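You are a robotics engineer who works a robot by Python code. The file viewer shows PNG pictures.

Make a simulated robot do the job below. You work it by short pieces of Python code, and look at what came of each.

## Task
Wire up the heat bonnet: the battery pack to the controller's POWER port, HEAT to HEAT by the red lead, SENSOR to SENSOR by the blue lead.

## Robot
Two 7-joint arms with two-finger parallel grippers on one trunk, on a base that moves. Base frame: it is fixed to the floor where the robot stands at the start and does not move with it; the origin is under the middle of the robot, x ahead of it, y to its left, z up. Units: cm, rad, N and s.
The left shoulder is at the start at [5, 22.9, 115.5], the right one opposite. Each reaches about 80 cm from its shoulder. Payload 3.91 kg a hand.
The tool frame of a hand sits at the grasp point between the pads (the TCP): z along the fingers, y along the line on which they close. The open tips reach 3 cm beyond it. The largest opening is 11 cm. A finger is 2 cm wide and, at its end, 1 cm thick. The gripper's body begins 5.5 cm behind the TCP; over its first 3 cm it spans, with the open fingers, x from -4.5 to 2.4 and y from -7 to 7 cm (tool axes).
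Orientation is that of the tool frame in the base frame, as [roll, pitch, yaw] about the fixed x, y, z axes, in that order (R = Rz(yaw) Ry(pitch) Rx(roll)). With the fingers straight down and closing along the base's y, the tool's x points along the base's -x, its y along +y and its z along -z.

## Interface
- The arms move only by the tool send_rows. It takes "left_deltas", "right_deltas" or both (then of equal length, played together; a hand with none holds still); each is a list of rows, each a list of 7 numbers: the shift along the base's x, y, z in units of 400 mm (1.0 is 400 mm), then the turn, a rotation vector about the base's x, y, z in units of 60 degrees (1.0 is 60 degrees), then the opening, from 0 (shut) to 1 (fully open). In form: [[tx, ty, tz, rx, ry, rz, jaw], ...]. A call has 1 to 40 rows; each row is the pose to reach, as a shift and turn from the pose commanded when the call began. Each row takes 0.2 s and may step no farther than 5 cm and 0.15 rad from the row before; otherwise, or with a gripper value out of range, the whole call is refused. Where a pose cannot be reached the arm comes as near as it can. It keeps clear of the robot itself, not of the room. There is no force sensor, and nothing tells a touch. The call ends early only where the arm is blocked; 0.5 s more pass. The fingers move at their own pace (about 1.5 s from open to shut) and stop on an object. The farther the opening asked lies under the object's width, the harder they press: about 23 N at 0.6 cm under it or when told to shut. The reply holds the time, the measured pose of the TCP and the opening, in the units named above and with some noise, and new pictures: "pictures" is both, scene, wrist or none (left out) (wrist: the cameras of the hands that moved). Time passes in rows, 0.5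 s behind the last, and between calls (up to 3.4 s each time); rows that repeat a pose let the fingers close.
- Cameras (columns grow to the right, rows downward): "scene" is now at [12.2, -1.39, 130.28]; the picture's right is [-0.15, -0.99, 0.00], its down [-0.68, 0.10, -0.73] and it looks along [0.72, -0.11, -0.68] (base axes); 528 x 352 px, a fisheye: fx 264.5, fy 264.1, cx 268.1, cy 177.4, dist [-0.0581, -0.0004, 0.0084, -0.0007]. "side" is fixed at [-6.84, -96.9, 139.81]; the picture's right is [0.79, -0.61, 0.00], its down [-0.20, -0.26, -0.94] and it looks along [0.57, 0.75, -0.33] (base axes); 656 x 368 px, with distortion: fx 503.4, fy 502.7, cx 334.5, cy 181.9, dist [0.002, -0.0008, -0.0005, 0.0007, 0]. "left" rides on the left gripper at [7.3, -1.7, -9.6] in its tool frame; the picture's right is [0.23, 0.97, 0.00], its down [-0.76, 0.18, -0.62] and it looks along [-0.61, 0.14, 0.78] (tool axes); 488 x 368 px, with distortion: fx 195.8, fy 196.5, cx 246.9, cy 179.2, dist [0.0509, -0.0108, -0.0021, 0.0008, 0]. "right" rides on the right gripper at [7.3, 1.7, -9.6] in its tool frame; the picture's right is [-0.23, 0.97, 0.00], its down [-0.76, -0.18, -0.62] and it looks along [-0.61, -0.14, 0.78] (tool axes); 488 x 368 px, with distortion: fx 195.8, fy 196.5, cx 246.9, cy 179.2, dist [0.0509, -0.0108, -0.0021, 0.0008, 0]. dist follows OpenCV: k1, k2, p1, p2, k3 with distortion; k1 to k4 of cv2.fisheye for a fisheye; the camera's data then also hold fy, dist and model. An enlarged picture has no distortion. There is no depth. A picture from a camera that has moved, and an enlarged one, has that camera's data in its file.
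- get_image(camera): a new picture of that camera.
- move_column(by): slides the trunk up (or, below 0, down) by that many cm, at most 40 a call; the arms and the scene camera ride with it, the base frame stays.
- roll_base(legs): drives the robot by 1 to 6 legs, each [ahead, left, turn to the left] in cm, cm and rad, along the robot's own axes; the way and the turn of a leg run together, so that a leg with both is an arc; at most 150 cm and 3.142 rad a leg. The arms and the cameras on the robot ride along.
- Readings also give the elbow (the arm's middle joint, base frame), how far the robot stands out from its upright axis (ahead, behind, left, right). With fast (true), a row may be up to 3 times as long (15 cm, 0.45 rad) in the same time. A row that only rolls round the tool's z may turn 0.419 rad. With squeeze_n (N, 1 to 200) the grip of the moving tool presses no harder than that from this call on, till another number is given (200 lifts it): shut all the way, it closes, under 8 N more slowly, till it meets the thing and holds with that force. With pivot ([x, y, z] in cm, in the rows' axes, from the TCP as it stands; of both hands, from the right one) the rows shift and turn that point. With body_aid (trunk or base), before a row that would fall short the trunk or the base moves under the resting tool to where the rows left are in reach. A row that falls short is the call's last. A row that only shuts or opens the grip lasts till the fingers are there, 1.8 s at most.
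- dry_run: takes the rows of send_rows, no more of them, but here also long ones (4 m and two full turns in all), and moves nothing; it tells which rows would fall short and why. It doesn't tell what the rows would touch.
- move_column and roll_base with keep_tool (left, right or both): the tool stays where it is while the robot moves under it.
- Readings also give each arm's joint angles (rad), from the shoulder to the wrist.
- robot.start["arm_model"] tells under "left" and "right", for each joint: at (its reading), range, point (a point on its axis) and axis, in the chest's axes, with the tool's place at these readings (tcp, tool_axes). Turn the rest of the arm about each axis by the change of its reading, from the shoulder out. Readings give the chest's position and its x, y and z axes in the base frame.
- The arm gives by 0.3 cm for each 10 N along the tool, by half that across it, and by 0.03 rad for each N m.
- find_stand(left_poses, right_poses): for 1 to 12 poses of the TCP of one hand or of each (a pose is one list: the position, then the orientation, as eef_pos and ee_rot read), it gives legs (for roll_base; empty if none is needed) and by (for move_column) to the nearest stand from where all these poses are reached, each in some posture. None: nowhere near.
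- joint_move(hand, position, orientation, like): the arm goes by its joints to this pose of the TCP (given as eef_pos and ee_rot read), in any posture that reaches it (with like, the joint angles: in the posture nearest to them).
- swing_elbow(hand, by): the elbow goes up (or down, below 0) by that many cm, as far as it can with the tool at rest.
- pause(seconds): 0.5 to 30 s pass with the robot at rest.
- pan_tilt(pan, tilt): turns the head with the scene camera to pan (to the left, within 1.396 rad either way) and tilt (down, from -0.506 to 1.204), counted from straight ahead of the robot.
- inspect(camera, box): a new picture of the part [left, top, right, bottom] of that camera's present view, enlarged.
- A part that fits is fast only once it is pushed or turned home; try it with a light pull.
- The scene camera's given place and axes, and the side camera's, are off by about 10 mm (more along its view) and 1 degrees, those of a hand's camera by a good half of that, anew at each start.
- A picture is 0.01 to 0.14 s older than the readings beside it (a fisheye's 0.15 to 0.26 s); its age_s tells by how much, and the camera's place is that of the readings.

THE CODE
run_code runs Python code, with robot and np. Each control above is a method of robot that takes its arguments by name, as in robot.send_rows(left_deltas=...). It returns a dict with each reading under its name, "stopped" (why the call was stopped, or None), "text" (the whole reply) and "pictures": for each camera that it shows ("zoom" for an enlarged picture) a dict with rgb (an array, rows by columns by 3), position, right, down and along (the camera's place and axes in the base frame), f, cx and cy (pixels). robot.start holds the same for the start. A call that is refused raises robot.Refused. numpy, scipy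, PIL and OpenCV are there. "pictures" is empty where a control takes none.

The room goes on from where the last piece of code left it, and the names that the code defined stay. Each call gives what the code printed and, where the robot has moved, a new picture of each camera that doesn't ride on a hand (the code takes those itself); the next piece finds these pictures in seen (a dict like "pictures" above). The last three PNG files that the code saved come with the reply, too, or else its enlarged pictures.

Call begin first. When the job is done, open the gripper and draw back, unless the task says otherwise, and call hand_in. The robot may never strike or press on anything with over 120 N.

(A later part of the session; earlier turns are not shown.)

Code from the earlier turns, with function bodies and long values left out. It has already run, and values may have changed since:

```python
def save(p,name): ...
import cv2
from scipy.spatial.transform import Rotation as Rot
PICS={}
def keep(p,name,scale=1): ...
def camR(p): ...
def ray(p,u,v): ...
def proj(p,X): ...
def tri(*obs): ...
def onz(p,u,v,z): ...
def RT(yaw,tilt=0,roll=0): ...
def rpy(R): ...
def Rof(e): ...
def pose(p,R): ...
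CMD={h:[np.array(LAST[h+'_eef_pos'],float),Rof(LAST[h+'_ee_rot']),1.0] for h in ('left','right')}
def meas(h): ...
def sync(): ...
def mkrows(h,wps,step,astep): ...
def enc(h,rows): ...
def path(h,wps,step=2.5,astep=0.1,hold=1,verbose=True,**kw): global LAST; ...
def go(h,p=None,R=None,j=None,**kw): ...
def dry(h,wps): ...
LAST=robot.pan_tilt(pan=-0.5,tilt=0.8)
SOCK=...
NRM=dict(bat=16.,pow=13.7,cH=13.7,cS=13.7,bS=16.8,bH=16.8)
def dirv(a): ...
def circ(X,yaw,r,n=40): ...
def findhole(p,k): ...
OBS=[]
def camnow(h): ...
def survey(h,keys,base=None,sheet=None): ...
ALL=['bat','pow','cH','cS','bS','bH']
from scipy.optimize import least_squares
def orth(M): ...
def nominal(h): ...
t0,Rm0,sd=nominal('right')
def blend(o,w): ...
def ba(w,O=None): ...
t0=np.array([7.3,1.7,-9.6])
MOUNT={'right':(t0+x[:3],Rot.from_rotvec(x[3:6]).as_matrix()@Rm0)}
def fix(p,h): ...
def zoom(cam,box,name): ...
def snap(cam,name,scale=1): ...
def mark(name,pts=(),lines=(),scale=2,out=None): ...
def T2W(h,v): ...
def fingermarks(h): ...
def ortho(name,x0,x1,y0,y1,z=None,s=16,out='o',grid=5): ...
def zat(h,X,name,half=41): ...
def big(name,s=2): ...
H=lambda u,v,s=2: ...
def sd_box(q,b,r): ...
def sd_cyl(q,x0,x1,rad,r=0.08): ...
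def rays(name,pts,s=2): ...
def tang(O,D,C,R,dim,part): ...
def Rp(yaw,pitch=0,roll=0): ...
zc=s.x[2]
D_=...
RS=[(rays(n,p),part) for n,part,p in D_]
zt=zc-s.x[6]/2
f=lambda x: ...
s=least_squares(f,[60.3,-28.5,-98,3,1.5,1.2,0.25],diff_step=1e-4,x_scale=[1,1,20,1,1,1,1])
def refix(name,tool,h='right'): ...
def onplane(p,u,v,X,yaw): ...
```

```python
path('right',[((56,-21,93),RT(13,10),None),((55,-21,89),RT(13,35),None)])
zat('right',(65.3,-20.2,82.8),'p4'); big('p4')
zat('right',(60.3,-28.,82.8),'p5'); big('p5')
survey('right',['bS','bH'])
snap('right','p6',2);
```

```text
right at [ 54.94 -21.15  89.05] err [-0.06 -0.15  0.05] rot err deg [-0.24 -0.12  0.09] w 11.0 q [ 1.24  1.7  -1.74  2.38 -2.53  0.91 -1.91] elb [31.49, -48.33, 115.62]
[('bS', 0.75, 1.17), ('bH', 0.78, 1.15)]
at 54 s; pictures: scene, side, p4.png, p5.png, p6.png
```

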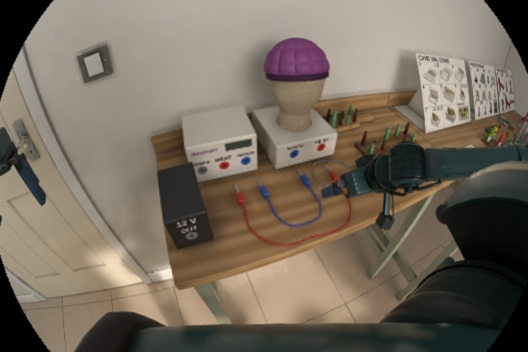

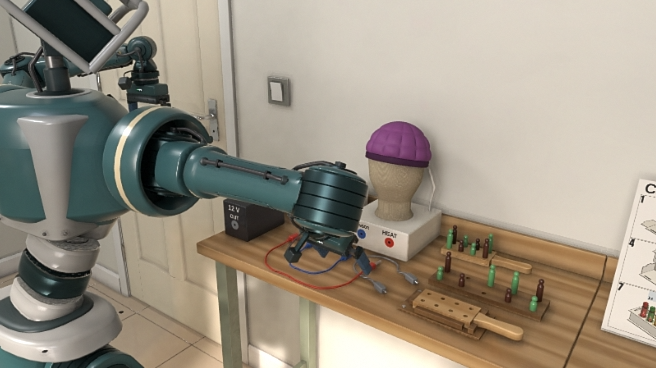

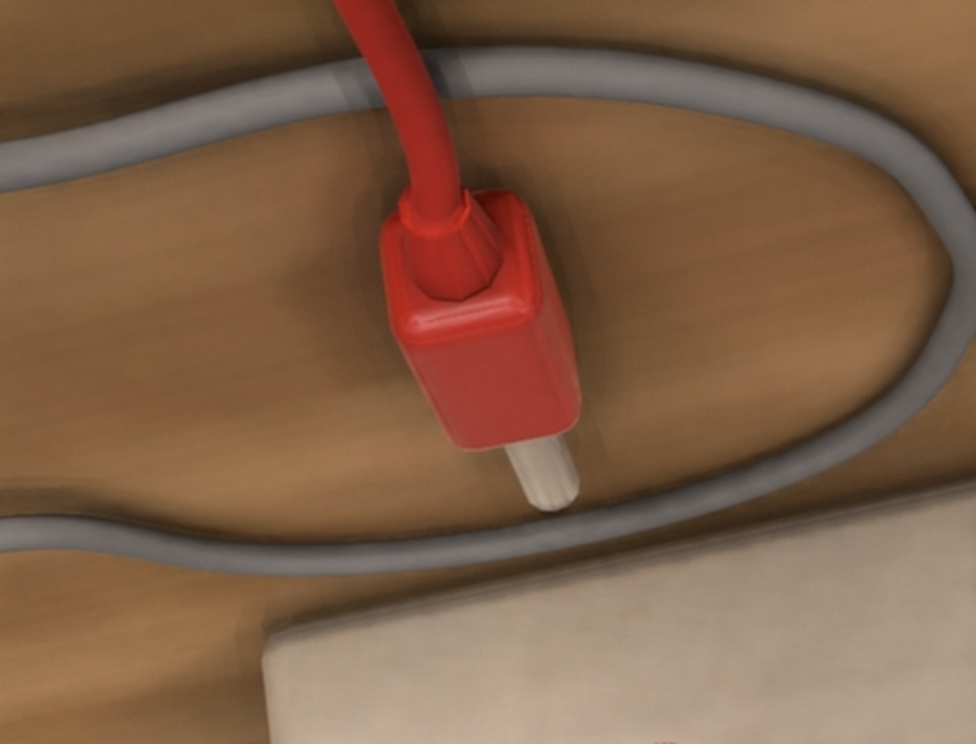

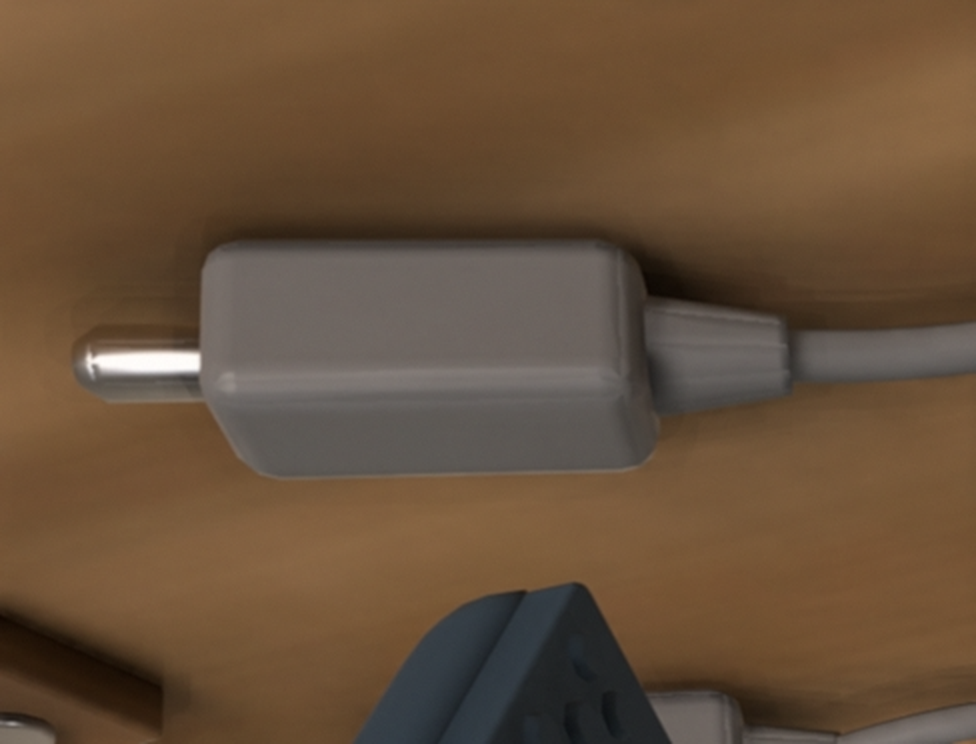

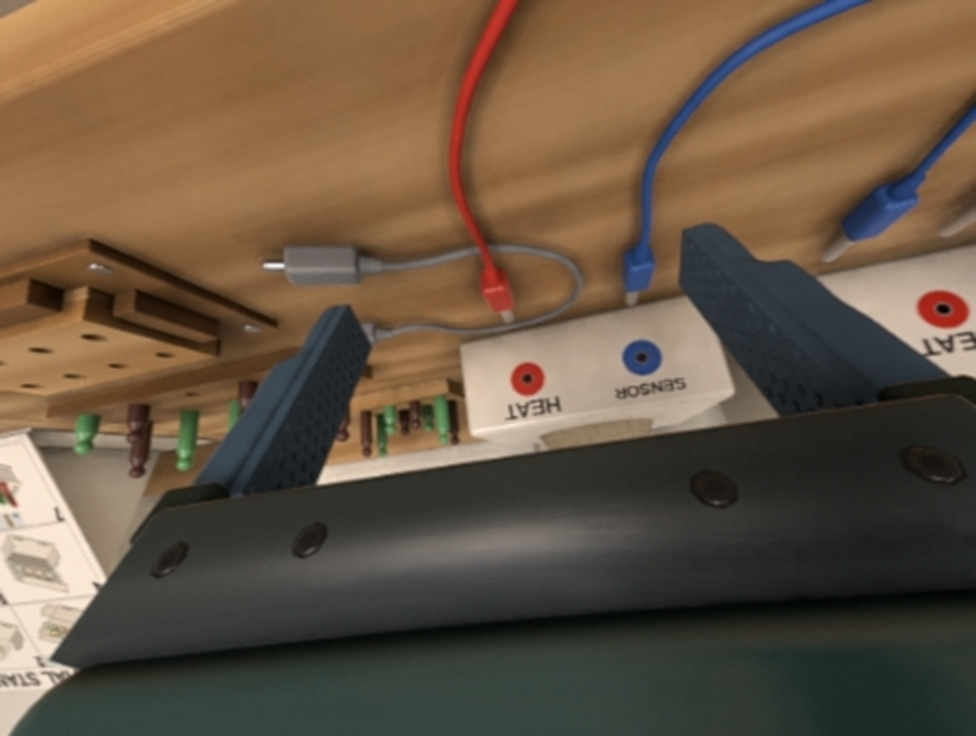

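```python
x,r=ba(0.15); print(np.linalg.norm(r,axis=1)[-4:])
Dr=[('p1','body',[(393,180),(396,228),(440,350),(476,450),(500,465),(600,442),(617,415),(612,360),(580,250),(545,135),(520,114)]),
('p1','pin',[(540,483),(570,570),(592,632),(618,648),(642,625),(620,535),(598,460)]),
('p2','body',[(250,201),(400,211),(530,221),(580,248),(592,275),(560,390),(530,429),(380,422),(232,413),(200,382),(220,218)]),
('p2','pin',[(620,292),(750,302),(870,311),(901,345),(885,378),(855,393),(720,386),(590,376)]),
('p4','body',[(381,240),(385,285),(390,322),(420,385),(452,442),(475,450),(560,433),(580,410),(572,340),(548,260),(526,202),(500,190)]),
('p4','pin',[(508,455),(527,496),(552,511),(579,485),(566,445)])]
RS=[(rays(n,p),part) for n,part,p in Dr]
f=lambda x:np.concatenate([tang(*r,x[:3],Rp(x[3],x[9]-10),x[4:9],part) for r,part in RS])
s=least_squares(f,[64.3,-20.6,82.7,12,2.8,1.4,1.4,2.8,0.3,10],diff_step=1e-4,x_scale=[1,1,1,20,1,1,1,1,1,20]); print(s.x,s.fun.std()); r2fit=s.x
Dg=[('p3','body',[(470,170),(430,250),(380,343),(345,412),(341,465),(355,493),(440,528),(470,527),(520,447),(570,358),(606,285),(602,245)]),('p3','pin',[(366,506),(348,540),(352,560),(370,570),(388,560),(406,530)]),
('p5','body',[(240,241),(400,240),(595,240),(635,262),(658,440),(630,469),(450,474),(280,478),(240,455),(201,385),(201,280)]),('p5','pin',[(190,327),(105,326),(72,360),(110,402),(190,402)])]
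RS=[(rays(n,p),part) for n,part,p in Dg]
f=lambda x:np.concatenate([tang(*r,x[:3],Rp(x[3]),x[4:9],part) for r,part in RS])
s=least_squares(f,[60.3,-28.5,82.8,-98,3,1.4,1.4,1.2,0.25],diff_step=1e-4,x_scale=[1,1,1,20,1,1,1,1,1]); print(s.x,s.fun.std()); g2fit=s.x
```

```text
w 0.15 rms 0.039 dt [-0.55 -0.66  0.36] dr [ 0.03 -0.19  0.23]
[[ 46.72  13.14  86.16]
 [ 65.29  12.46  86.23]
 [ 66.65   7.19  86.15]
 [ 67.89   1.81  86.19]
 [ 69.71 -10.45  86.17]
 [ 72.08 -18.11  86.12]]
[0.03 0.04 0.03 0.05]
[ 64.23 -20.29  82.86  13.13   2.98   1.36   1.29   2.9    0.3    9.79] 0.04152662897656944
[ 60.12 -28.31  82.81 -99.     2.95   1.36   1.32   0.93   0.24] 0.016304939292403356
at 54 s; pictures: none, as the robot has not moved
```

```python
MOUNT['right']=(t0+x[:3],Rot.from_rotvec(x[3:6]).as_matrix()@Rm0)
for k,s_ in zip(ALL,x[6:].reshape(-1,3)): SOCK[k]=s_
NRM.update(pow=13.6,cH=13.6,cS=13.6,bS=17.1,bH=17.1)
ZT=82.15; ZA=82.83; CT=np.array([0,0,2.65])
DIM=dict(red=(3.0,1.36,1.34,2.92,0.3),grey=(3.0,1.36,1.34,0.95,0.25)); DIM['blue']=DIM['red']
def settle(h,p,R,n=3,tol=0.04,atol=0.2,verbose=True):
    for i in range(n):
        mp,mR=meas(h); e=np.array(p)-mp; er=Rot.from_matrix(R@mR.T).as_rotvec()
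        if np.linalg.norm(e)<tol and np.degrees(np.linalg.norm(er))<atol: break
        if np.linalg.norm(e)>0.6: print('large error',e); break
        go(h,CMD[h][0]+0.8*e,Rot.from_rotvec(0.8*er).as_matrix()@CMD[h][1],verbose=False)
    mp,mR=meas(h)
    if verbose: print('settled',i,'err',mp-p,np.degrees(Rot.from_matrix(mR@R.T).as_rotvec()),'cmd-tgt',CMD[h][0]-p,'w',LAST[h+'_gripper_width'])
def plugwire(C,R,dim):
    L,W,Hh,PL,PR=dim; c=lambda a,b,d:np.array(C)+R@np.array([a*L/2,b*W/2,d*Hh/2]); ls=[]
    for a in(-1,1):
        for b in(-1,1): ls+=[(c(-1,a,b),c(1,a,b)),(c(a,-1,b),c(a,1,b)),(c(a,b,-1),c(a,b,1))]
    an=np.linspace(0,2*np.pi,13); ring=[np.array(C)+R@np.array([L/2+PL,PR*np.cos(t),PR*np.sin(t)]) for t in an]
    ls+=list(zip(ring[:-1],ring[1:])); ls.append((np.array(C)+R@np.array([-L/2-1,0,0]),np.array(C)+R@np.array([L/2+PL,0,0])))
    return ls
C=np.array([64.23,-20.29,ZA]); R=RT(13.1,12); P=C-R@CT
path('right',[((60,-20.5,90),R,0.3),(P+[0,0,2.5],R,0.3)],hold=2); settle('right',P+[0,0,2.5],R)
zat('right',C+[0,0,1],'a',60); mark('a',fingermarks('right'),plugwire(C,Rp(13.1),DIM['red']))
```

```text
right at [ 63.89 -20.42  88.06] err [ 0.2  -0.01  0.14] rot err deg [ 0.03 -0.03  0.17] w 3.26 q [ 1.33  1.35 -1.59  1.83 -1.83  1.17 -2.42] elb [40.69, -42.93, 113.92]
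settled 2 err [ 0.04  0.14 -0.1 ] [0.04 0.21 0.02] cmd-tgt [ 0.01  0.04 -0.12] w 3.26
at 58 s; pictures: scene, side, a.png
```

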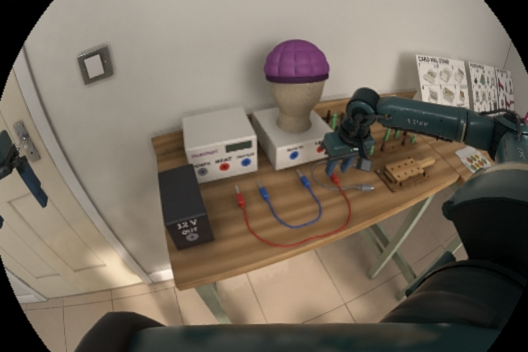

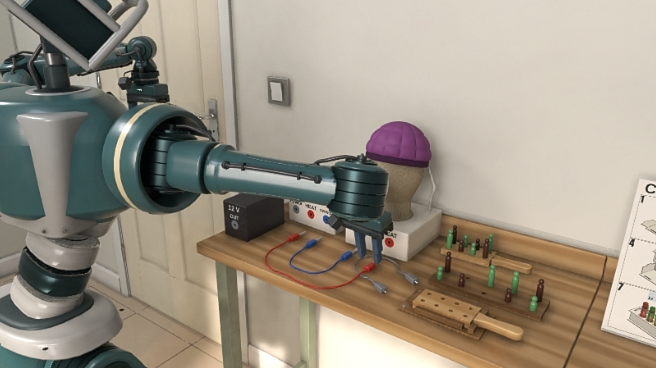

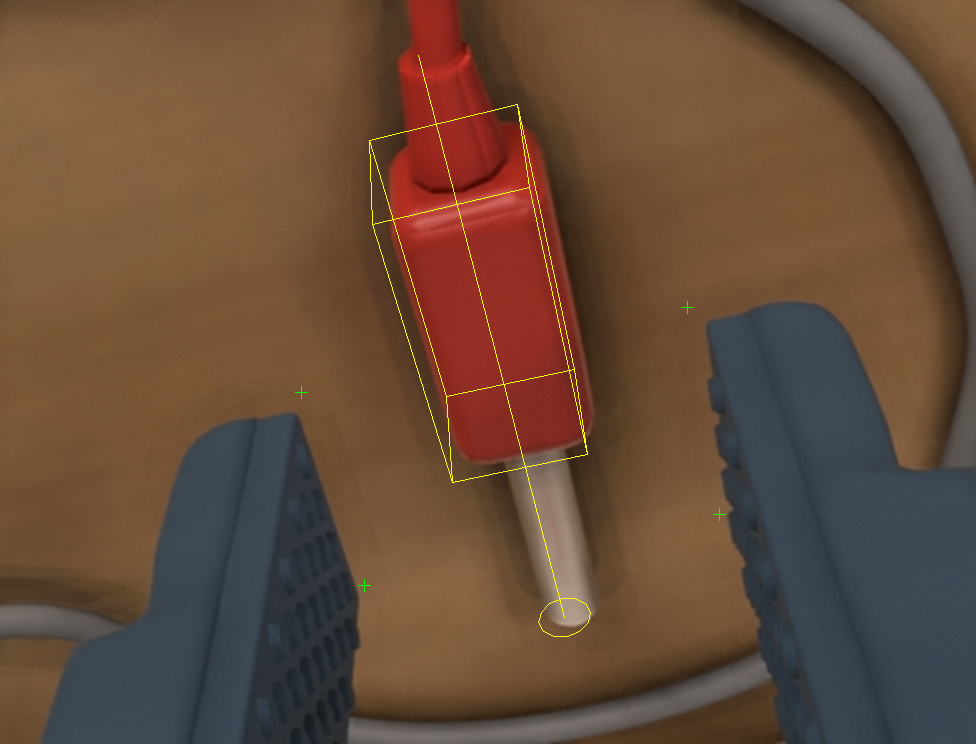

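```python
box=[215,110,297,172]
def raw(h,box): return robot.inspect(camera=h,box=box)['pictures']['zoom']
def cen(p):
    im=np.asarray(p['rgb']).astype(float); m=(im[...,0]>2.2*im[...,1]); m[:70]=False
    m=cv2.morphologyEx(m.astype(np.uint8),cv2.MORPH_OPEN,np.ones((41,41),np.uint8)); v,u=np.nonzero(m); return np.array([u.mean(),v.mean()])
print(proj('a',C)); pz=raw('right',box); keep(pz,'t'); c0=cen(pz); P0=CMD['right'][0].copy(); m0=meas('right')[0]
for d in [(0,0,0),(0,0.1,0),(0,0.2,0),(0,0.1,0),(0,0,0),(0,-0.1,0),(0.1,0,0),(0.2,0,0),(0,0,0),(0,0,0.1),(0,0,0)]:
    go('right',P0+d,verbose=False); pz=raw('right',box); print(d,'read',meas('right')[0]-m0,'cam cm',(cen(pz)-c0)/pz['f']*16.3)
```

```text
[241.34 151.69]
(0, 0, 0) read [0.   0.02 0.02] cam cm [-0.03 -0.01]
(0, 0.1, 0) read [-0.01  0.08  0.1 ] cam cm [-0.14 -0.01]
(0, 0.2, 0) read [-0.03  0.12 -0.09] cam cm [-0.27  0.01]
(0, 0.1, 0) read [ 0.06  0.06 -0.03] cam cm [-0.11  0.02]
(0, 0, 0) read [ 0.06 -0.05  0.01] cam cm [ 0.07 -0.04]
(0, -0.1, 0) read [-0.06 -0.34  0.  ] cam cm [0.23 0.02]
(0.1, 0, 0) read [ 0.09 -0.3   0.03] cam cm [ 0.16 -0.01]
(0.2, 0, 0) read [ 0.17 -0.11 -0.07] cam cm [ 0.06 -0.05]
(0, 0, 0) read [ 0.08 -0.27 -0.05] cam cm [ 0.18 -0.01]
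(0, 0, 0.1) read [-0.01 -0.32  0.03] cam cm [ 0.19 -0.03]
(0, 0, 0) read [ 0.   -0.24 -0.06] cam cm [ 0.19 -0.01]
at 63 s; pictures: scene, side, t.png
```

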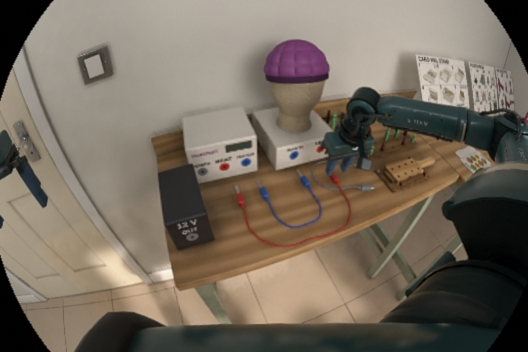

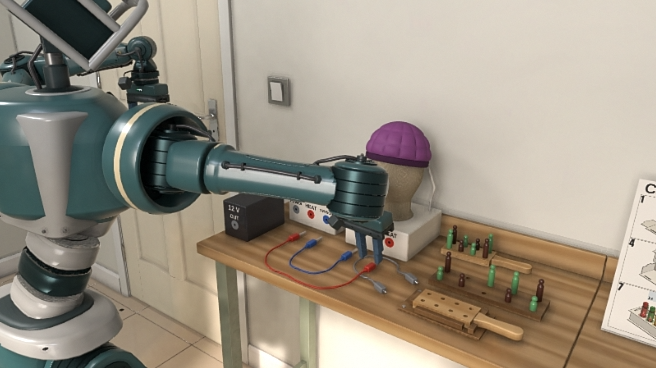

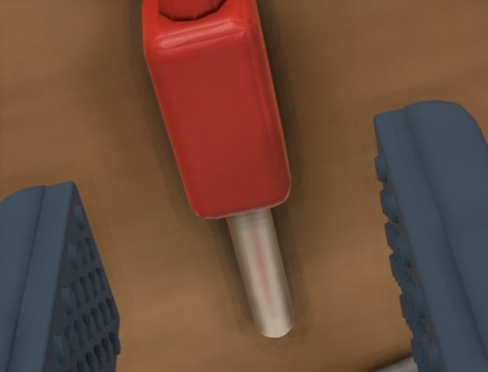

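```python
C=np.array([64.22,-20.22,ZA]); P=C-R@CT
go('right',P+[0,0,0.6],R,step=1.0); go('right',P,R,step=0.5)
zat('right',C+[0.5,0,0],'a',55); mark('a',fingermarks('right'),plugwire(C,Rp(13.1),DIM['red']))
go('right',j=0.0,hold=4)
zat('right',C+[0.5,0,0],'b',55); mark('b',[],plugwire(C,Rp(13.1),DIM['red']))
zoom('side',[330,225,430,281],'c');
```

```text
right at [ 63.57 -20.43  86.09] err [-0.11 -0.09  0.07] rot err deg [0.04 0.21 0.02] w 3.26 q [ 1.28  1.34 -1.61  1.81 -1.86  1.12 -2.41] elb [40.7, -42.8, 113.41]
right at [ 63.7  -20.25  85.52] err [0.02 0.09 0.1 ] rot err deg [0.04 0.21 0.02] w 3.26 q [ 1.28  1.33 -1.61  1.8  -1.86  1.11 -2.4 ] elb [41.05, -42.72, 113.29]
right at [ 63.7  -20.23  85.51] err [0.02 0.11 0.09] rot err deg [0.14 0.06 0.31] w 1.29 q [ 1.27  1.33 -1.61  1.8  -1.86  1.11 -2.41] elb [41.05, -42.72, 113.29]
at 67 s; pictures: scene, side, a.png, b.png, c.png
```

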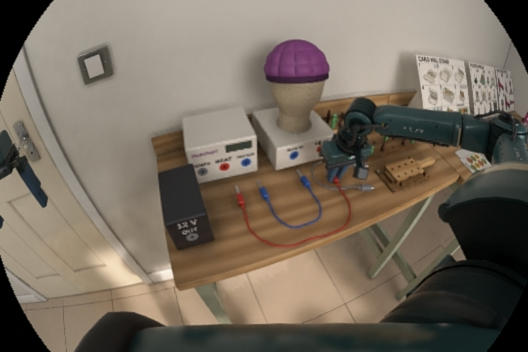

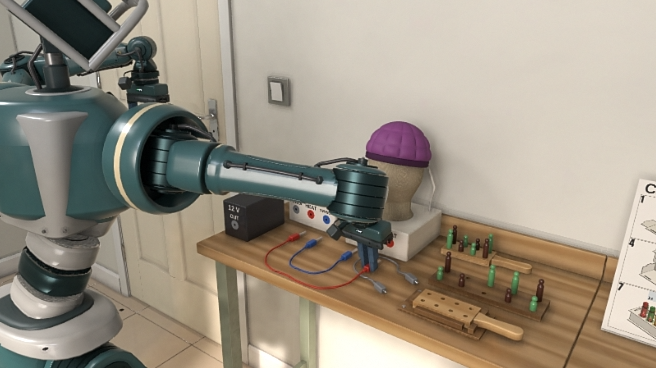

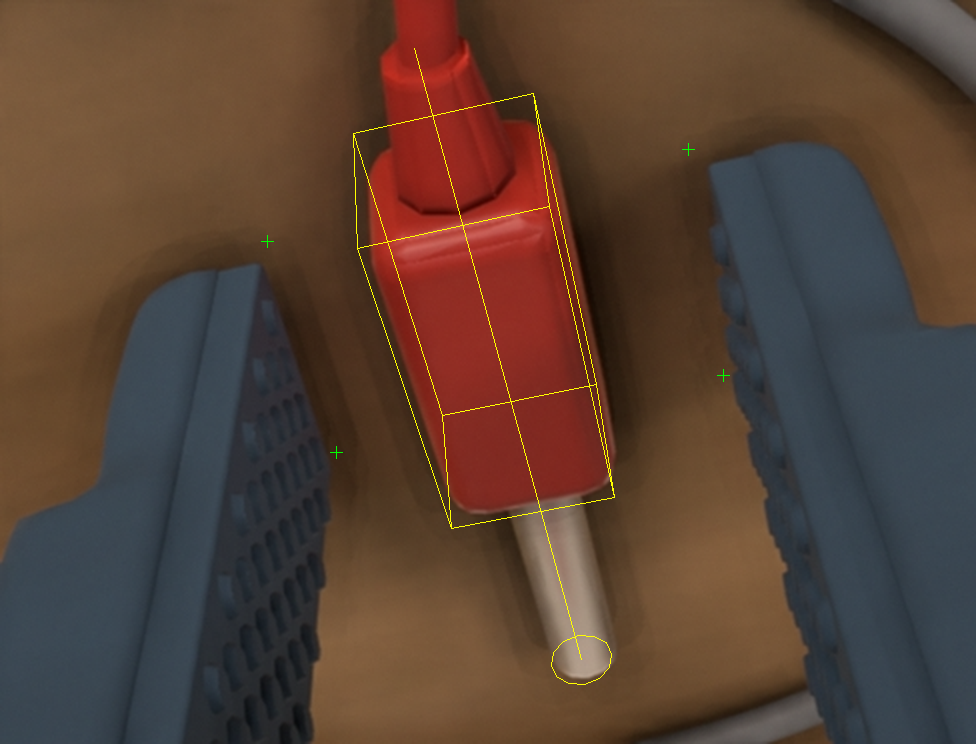

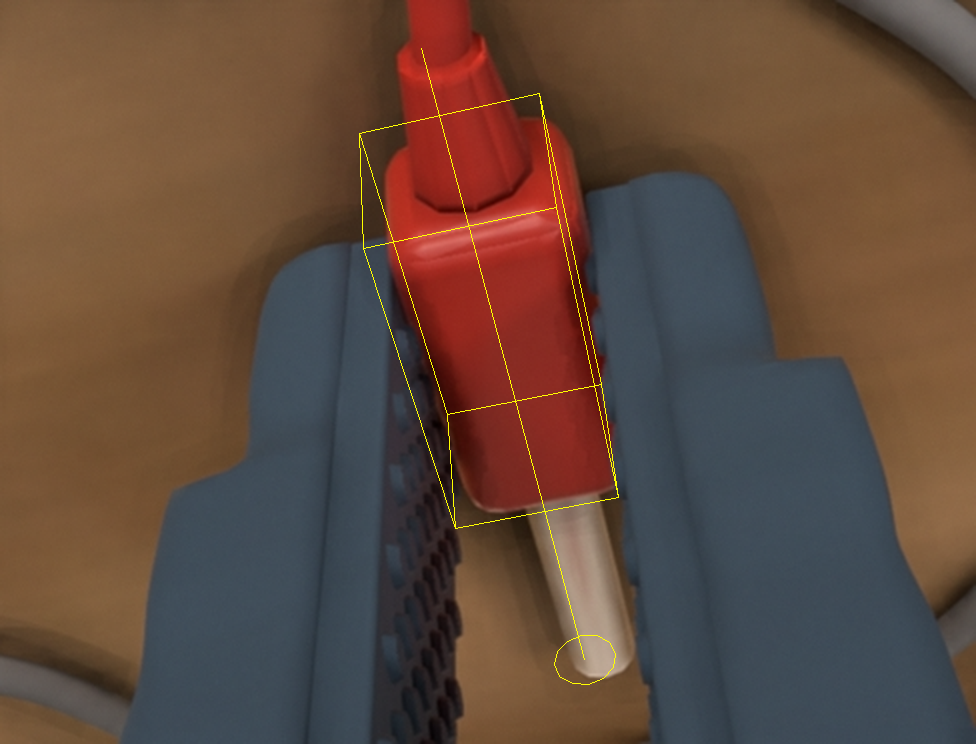

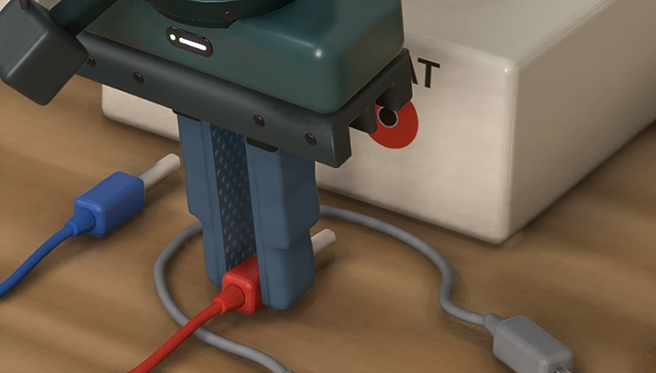

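```python
go('right',P+[-1,0,4],R,step=1.0)
zat('right',T2W('right',CT),'b',55); big('b')
C2=np.array([61,-8,ZA]); R2=RT(25,12); P2=C2-R2@CT
go('right',P2+[0,0,4],R2,step=1.5)
snap('right','a',2)
zoom('side',[210,190,450,325],'c');
```

```text
right at [ 62.77 -20.3   89.49] err [0.09 0.04 0.07] rot err deg [0.12 0.11 0.09] w 1.29 q [ 1.33  1.38 -1.56  1.89 -1.83  1.21 -2.41] elb [39.84, -43.32, 113.9]
right at [60.51 -8.26 89.6 ] err [ 0.01 -0.03  0.18] rot err deg [-0.03  0.14 -0.04] w 1.29 q [ 1.37  1.1  -1.58  1.92 -1.88  1.28 -2.3 ] elb [45.84, -37.15, 112.97]
at 70 s; pictures: scene, side, b.png, a.png, c.png
```

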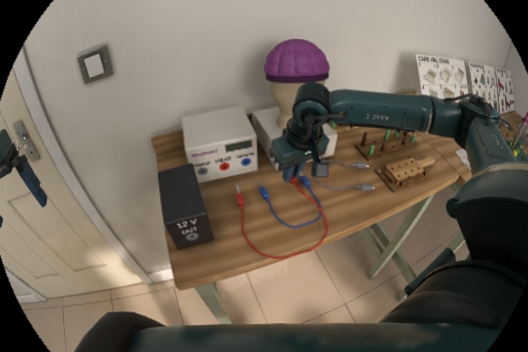

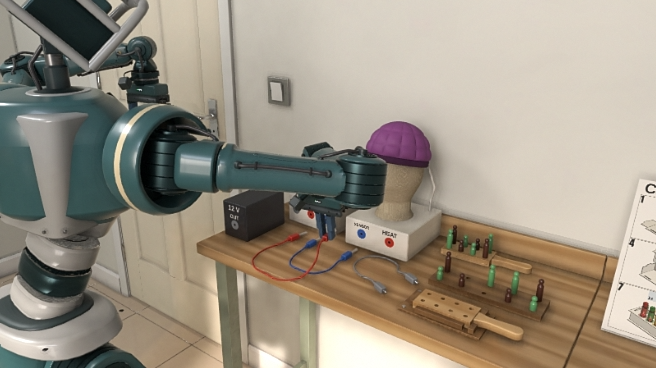

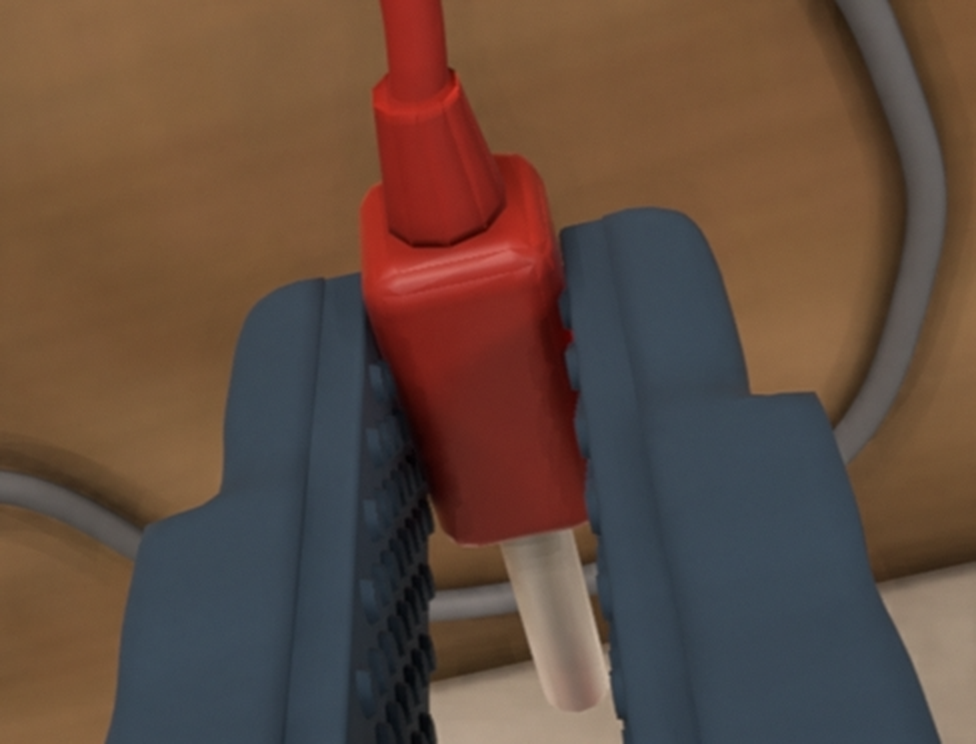

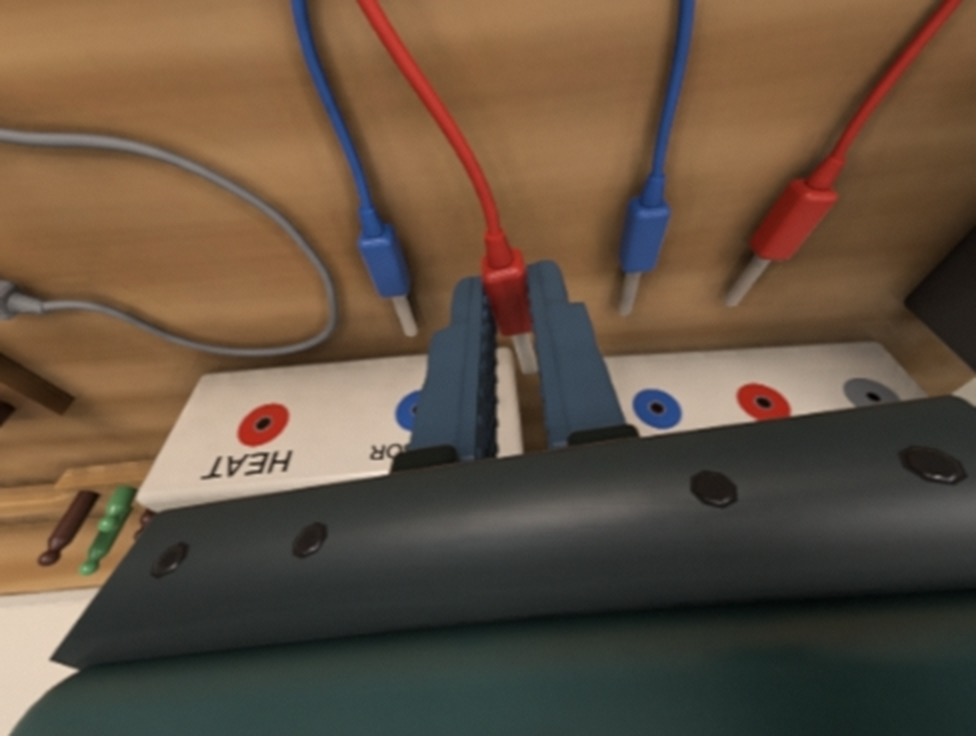

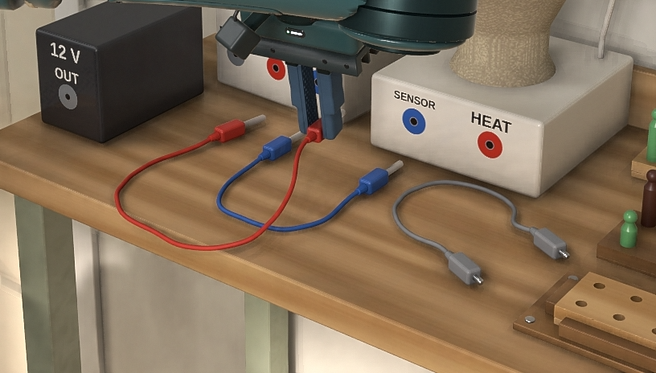

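```python
C2=np.array([62.4,-7.7,ZA]); R2=RT(22,12); P2=C2-R2@CT
path('right',[(P2+[0,0,1.5],R2,None),(P2+[0,0,0.12],R2,None)],step=0.7)
go('right',j=0.28,hold=3)
go('right',P2+[-2,0,8],R2,step=1.5)
C=np.array([60.12,-28.31,ZA]); R=RT(-99,12); P=C-R@CT
path('right',[((57,-20,95),RT(-40,8),None),(P+[0,0,4],R,None)])
zat('right',C+[0,0,1],'a',60); mark('a',fingermarks('right'),plugwire(C,Rp(-99),DIM['grey']))
zoom('scene',[150,130,390,290],'c');
```

```text
right at [61.91 -7.92 85.48] err [ 0.02 -0.01 -0.06] rot err deg [-0.04  0.32  0.46] w 1.29 q [ 1.3   1.04 -1.61  1.83 -1.93  1.21 -2.27] elb [46.32, -36.11, 111.31]
right at [61.91 -7.92 85.49] err [ 0.02 -0.01 -0.05] rot err deg [-0.04  0.32  0.46] w 3.1 q [ 1.3   1.04 -1.61  1.83 -1.93  1.21 -2.27] elb [46.32, -36.11, 111.31]
right at [60.05 -7.9  93.41] err [ 0.16  0.01 -0.01] rot err deg [-0.18  0.2   0.3 ] w 3.1 q [ 1.42  1.11 -1.52  1.97 -1.82  1.39 -2.25] elb [45.57, -37.43, 113.53]
right at [ 60.24 -27.75  89.32] err [ 0.03  0.02 -0.1 ] rot err deg [ 0.1   0.08 -0.12] w 3.1 q [ 1.25  1.4  -1.48  1.79 -1.79  1.54 -0.58] elb [39.33, -43.74, 114.38]
at 80 s; pictures: scene, side, a.png, c.png
```

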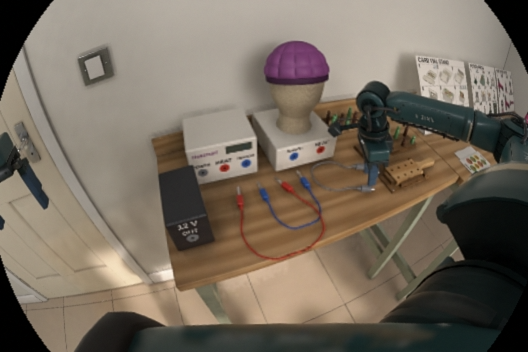

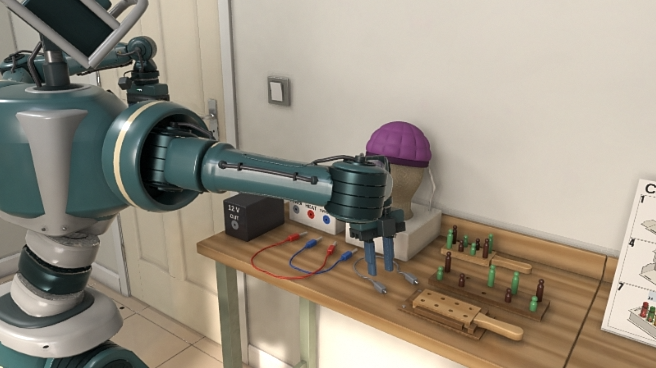

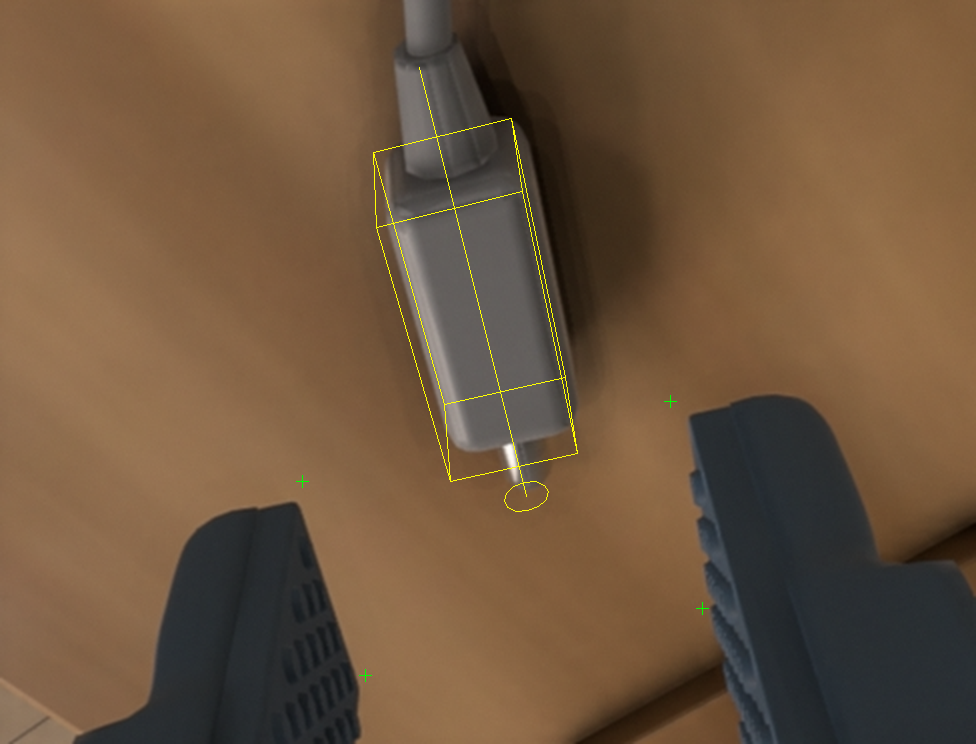

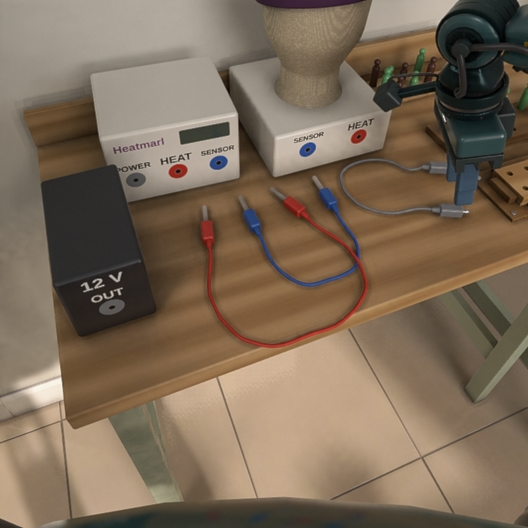

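```python
C=np.array([60.2,-28.2,ZA+0.03]); P=C-R@CT
go('right',P+[0,0,0.7],R,step=1.2); go('right',P,R,step=0.5)
zat('right',C,'a',55); mark('a',fingermarks('right'),plugwire(C,Rp(-99),DIM['grey']))
go('right',j=0.0,hold=4)
go('right',P+[0,0,3],R,step=1.0)
zat('right',T2W('right',CT),'gh1',45); big('gh1')
zoom('side',[330,235,430,305],'c');
```

```text
right at [ 60.3  -27.72  86.14] err [ 0.01 -0.06 -0.01] rot err deg [0.1  0.08 0.17] w 3.1 q [ 1.19  1.36 -1.5   1.75 -1.82  1.46 -0.58] elb [39.72, -43.26, 113.66]
right at [ 60.31 -27.89  85.39] err [ 0.02 -0.23 -0.06] rot err deg [ 0.08 -0.05  0.2 ] w 3.1 q [ 1.18  1.36 -1.51  1.74 -1.83  1.44 -0.58] elb [39.69, -43.23, 113.1]
right at [ 60.31 -27.89  85.38] err [ 0.02 -0.23 -0.07] rot err deg [ 0.08 -0.05  0.2 ] w 1.31 q [ 1.18  1.36 -1.51  1.74 -1.83  1.44 -0.58] elb [39.69, -43.23, 113.1]
right at [ 60.14 -27.92  88.62] err [-0.15 -0.26  0.17] rot err deg [ 0.08 -0.05  0.2 ] w 1.31 q [ 1.22  1.39 -1.47  1.78 -1.8   1.52 -0.59] elb [39.14, -43.96, 114.08]
at 84 s; pictures: scene, side, a.png, gh1.png, c.png
```

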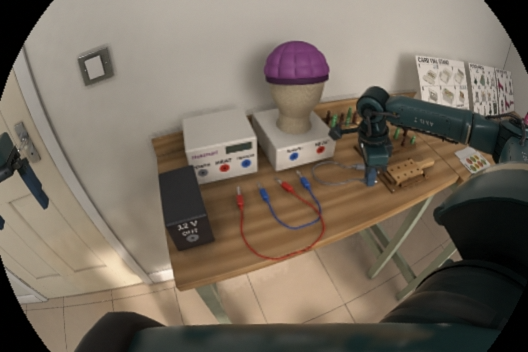

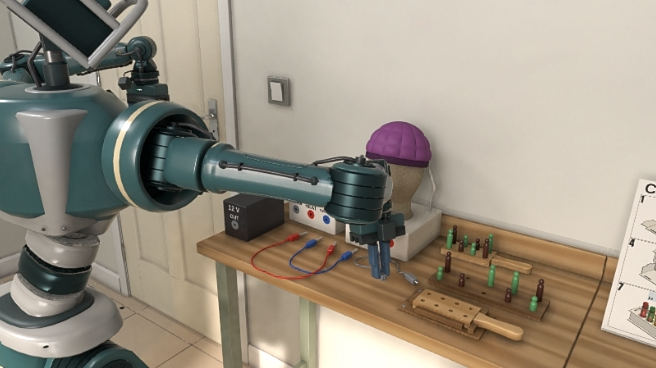

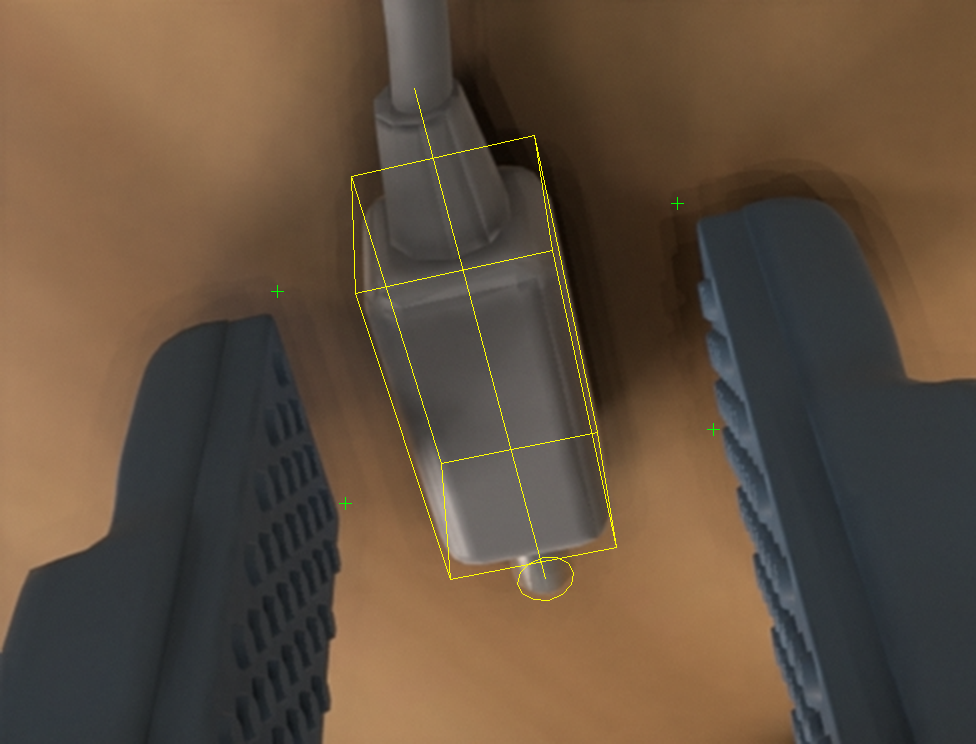

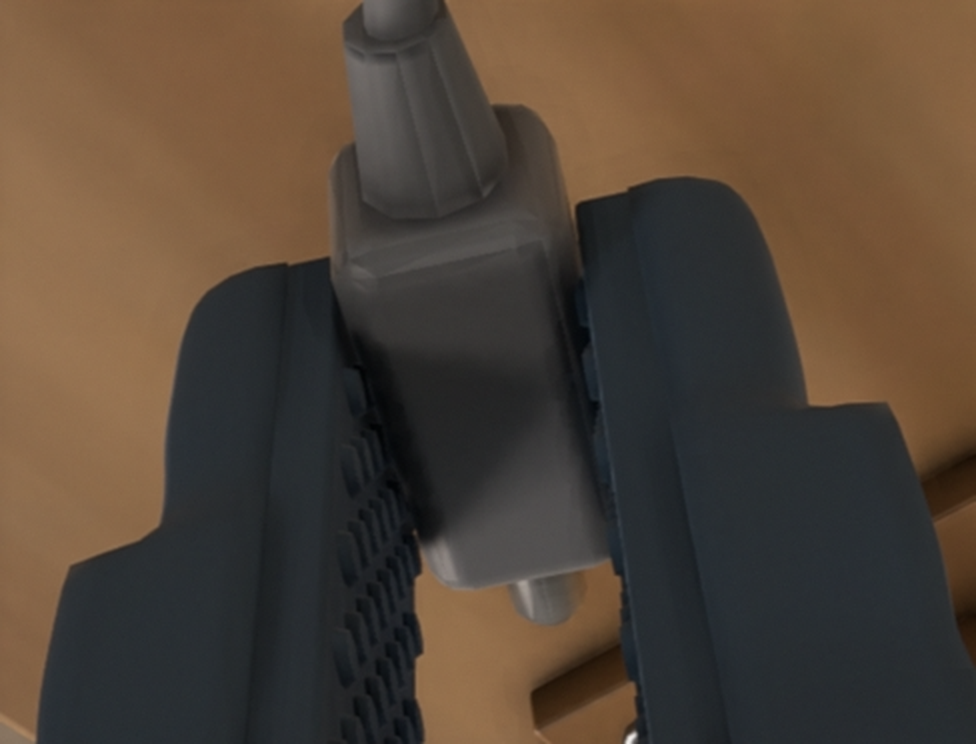

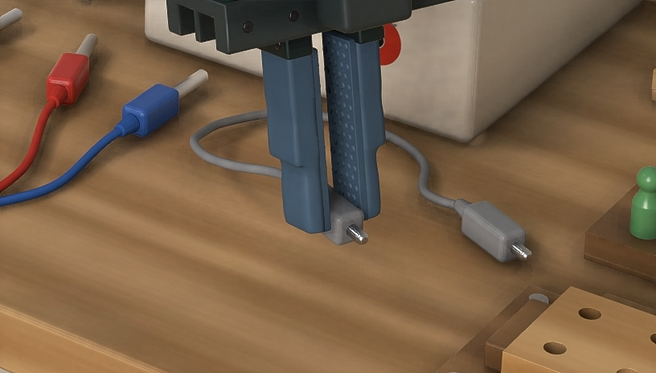

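```python
go('right',(59,-25,98),RT(-99,12),step=1.5)
LAST=robot.move_column(by=8); print(LAST['stopped'],LAST['chest position'],LAST['right_eef_pos'],CMD['right'][0]); sync()
zoom('side',[280,130,500,330],'c');
```

```text
right at [ 59.05 -25.08  98.09] err [ 0.05 -0.08  0.09] rot err deg [ 0.08 -0.05  0.2 ] w 1.31 q [ 1.36  1.39 -1.32  1.89 -1.7   1.8  -0.52] elb [39.72, -43.65, 115.15]
None [7.04, 0.05, 124.57] [59.04, -25.02, 106.03] [ 59. -25.  98.]
at 88 s; pictures: scene, side, c.png
```

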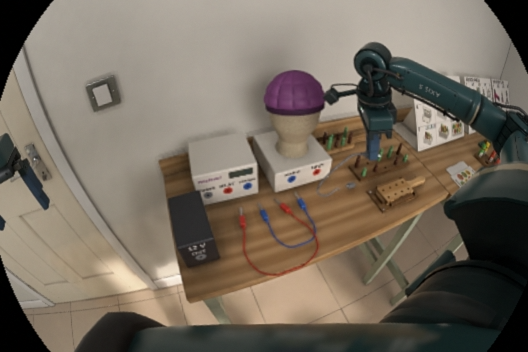

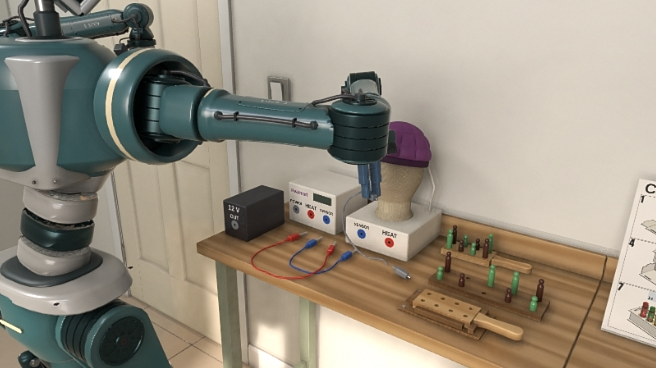

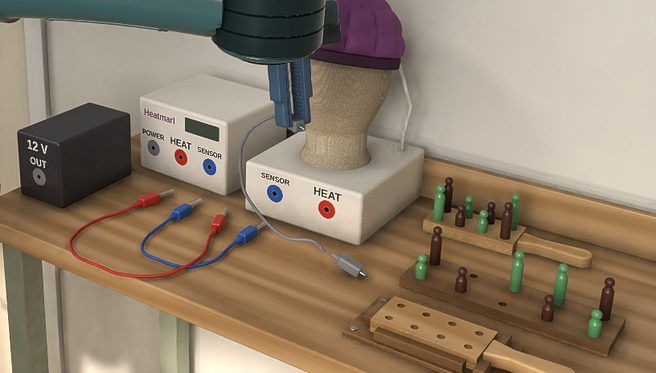

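```python
path('right',[((58,-25,113),RT(-95,15),None),((57,-25,121),RT(-90,20),None)],step=1.0)
robot.pause(seconds=1.5)
zoom('side',[260,80,500,330],'c');
```

```text
right at [ 57.17 -25.02 121.27] err [ 0.17 -0.02  0.27] rot err deg [ 0.12 -0.03 -0.26] w 1.31 q [ 2.56  1.22 -2.27  1.88 -1.42  2.01 -0.64] elb [39.19, -42.17, 133.74]
at 94 s; pictures: scene, side, c.png
```

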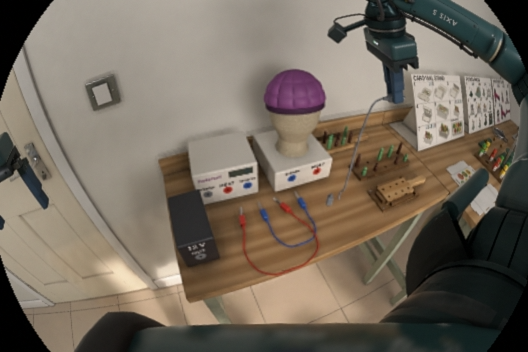

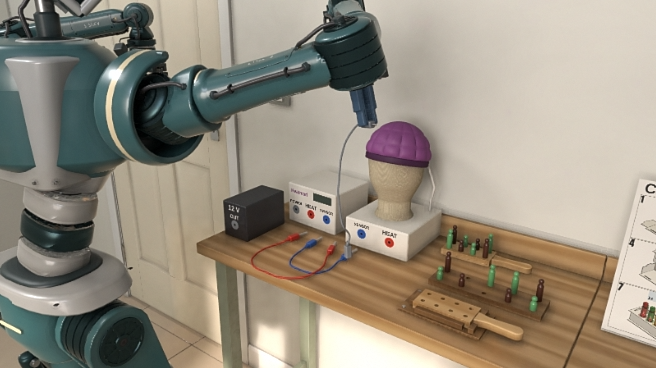

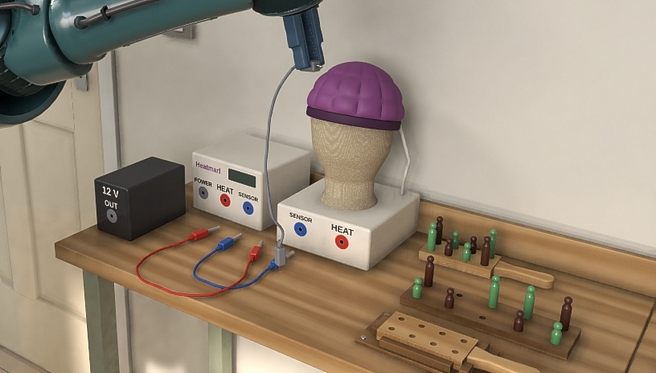

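```python
path('right',[((57,-20,122),RT(-40,22),None),((60,-8,122),RT(16,22),None),((61,1,121),RT(16,22),None)],step=1.2,astep=0.07)
robot.pause(seconds=2)
zoom('side',[230,150,410,310],'c'); zoom('scene',[170,130,350,290],'b');
```

```text
right at [ 60.96   0.97 121.19] err [-0.04 -0.03  0.19] rot err deg [0.01 0.06 0.03] w 1.31 q [ 2.29  0.75 -2.03  1.82 -1.41  1.34 -2.03] elb [45.71, -29.78, 139.47]
at 107 s; pictures: scene, side, c.png, b.png
```

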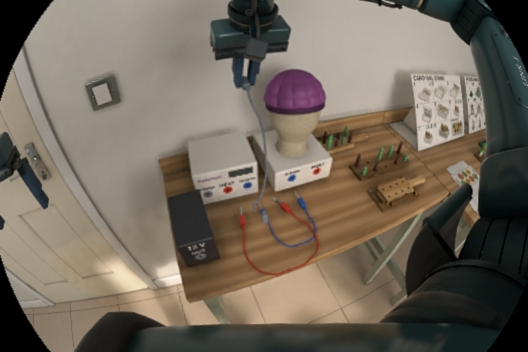

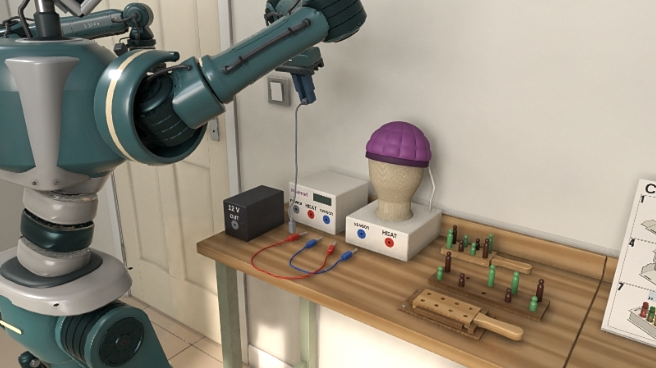

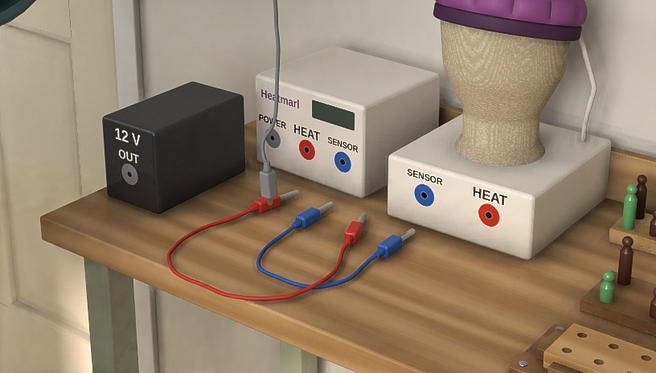

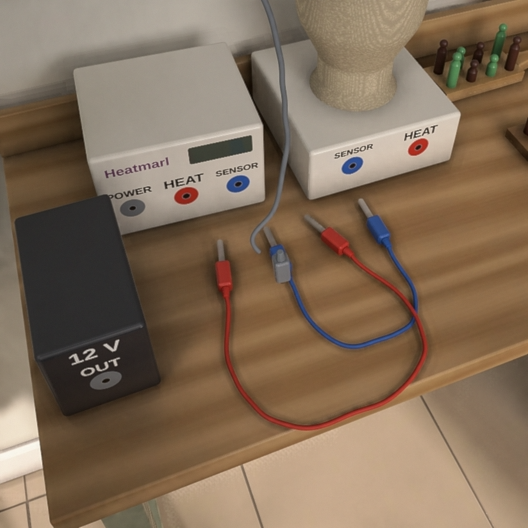

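```python
def retie(name,pix,s=1):
    p=PICS[name]; P0=np.array(p['position']); Rc=orth(camR(p))
    def mk(x):
        q=dict(p); q['position']=P0+x[:3]; q['right'],q['down'],q['along']=(Rot.from_rotvec(x[3:]).as_matrix()@Rc).T; return q
    f=lambda x:np.r_[np.concatenate([proj(mk(x),SOCK[k])-H(*uv,s) for k,uv in pix.items()])/0.7,x[:3]/1.0,x[3:]/0.017]
    r=least_squares(f,np.zeros(6)); PICS[name]=mk(r.x); print(name,'tie',r.x[:3],np.degrees(r.x[3:]),'px',(r.fun[:-6]*0.7).std().round(2)); return r.x
SIDEFIX=retie('c',dict(bat=(129.5,174),pow=(272,138),cH=(307,150),cS=(342,162),bS=(424,195),bH=(489,215)))
SCFIX=retie('b',dict(bat=(106,380.5),pow=(132.5,208),cH=(186,196),cS=(238,184),bS=(352,165.5),bH=(418,146.5)))
print('free plug',tri(('c',268,185),('b',283,270)))
print('b1',tri(('c',308,217),('b',278,254)),'r1',tri(('c',266,205),('b',224,274)),'r2',tri(('c',353,233),('b',336,242)))
for uv in[(228,310),(226,355),(238,395),(265,420),(305,428),(360,414),(415,375),(424,330)]: print('red',onz('b',*uv,82.4))
for uv in[(296,300),(315,330),(350,346)]: print('blue',onz('b',*uv,82.4))
print('edge',onz('b',53,513,82.15),onz('b',500,345,82.15))
```

```text
c tie [ 0.35 -0.09  0.15] [-0.37 -0.64 -0.18] px 0.18
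b tie [ 0.31 -0.03 -0.43] [-0.26 -0.61  0.47] px 0.23
free plug (array([55.21, -2.  , 88.13]), [0.01, 0.01])
b1 (array([60.69, -1.83, 82.91]), [0.22, 0.22]) r1 (array([58.76,  3.63, 82.78]), [0.21, 0.21]) r2 (array([62.06, -7.92, 82.87]), [0.01, 0.01])
red [55.1   3.28 82.4 ]
red [50.4   3.53 82.4 ]
red [46.51  2.54 82.4 ]
red [44.12  0.33 82.4 ]
red [43.18 -2.96 82.4 ]
red [44.03 -7.71 82.4 ]
red [ 47.17 -13.09  82.4 ]
red [ 51.55 -14.86  82.4 ]
blue [55.72 -3.26 82.4 ]
blue [52.33 -4.75 82.4 ]
blue [50.44 -7.76 82.4 ]
edge [38.18 16.95 82.15] [ 49.63 -21.56  82.15]
at 107 s; pictures: none, as the robot has not moved
```

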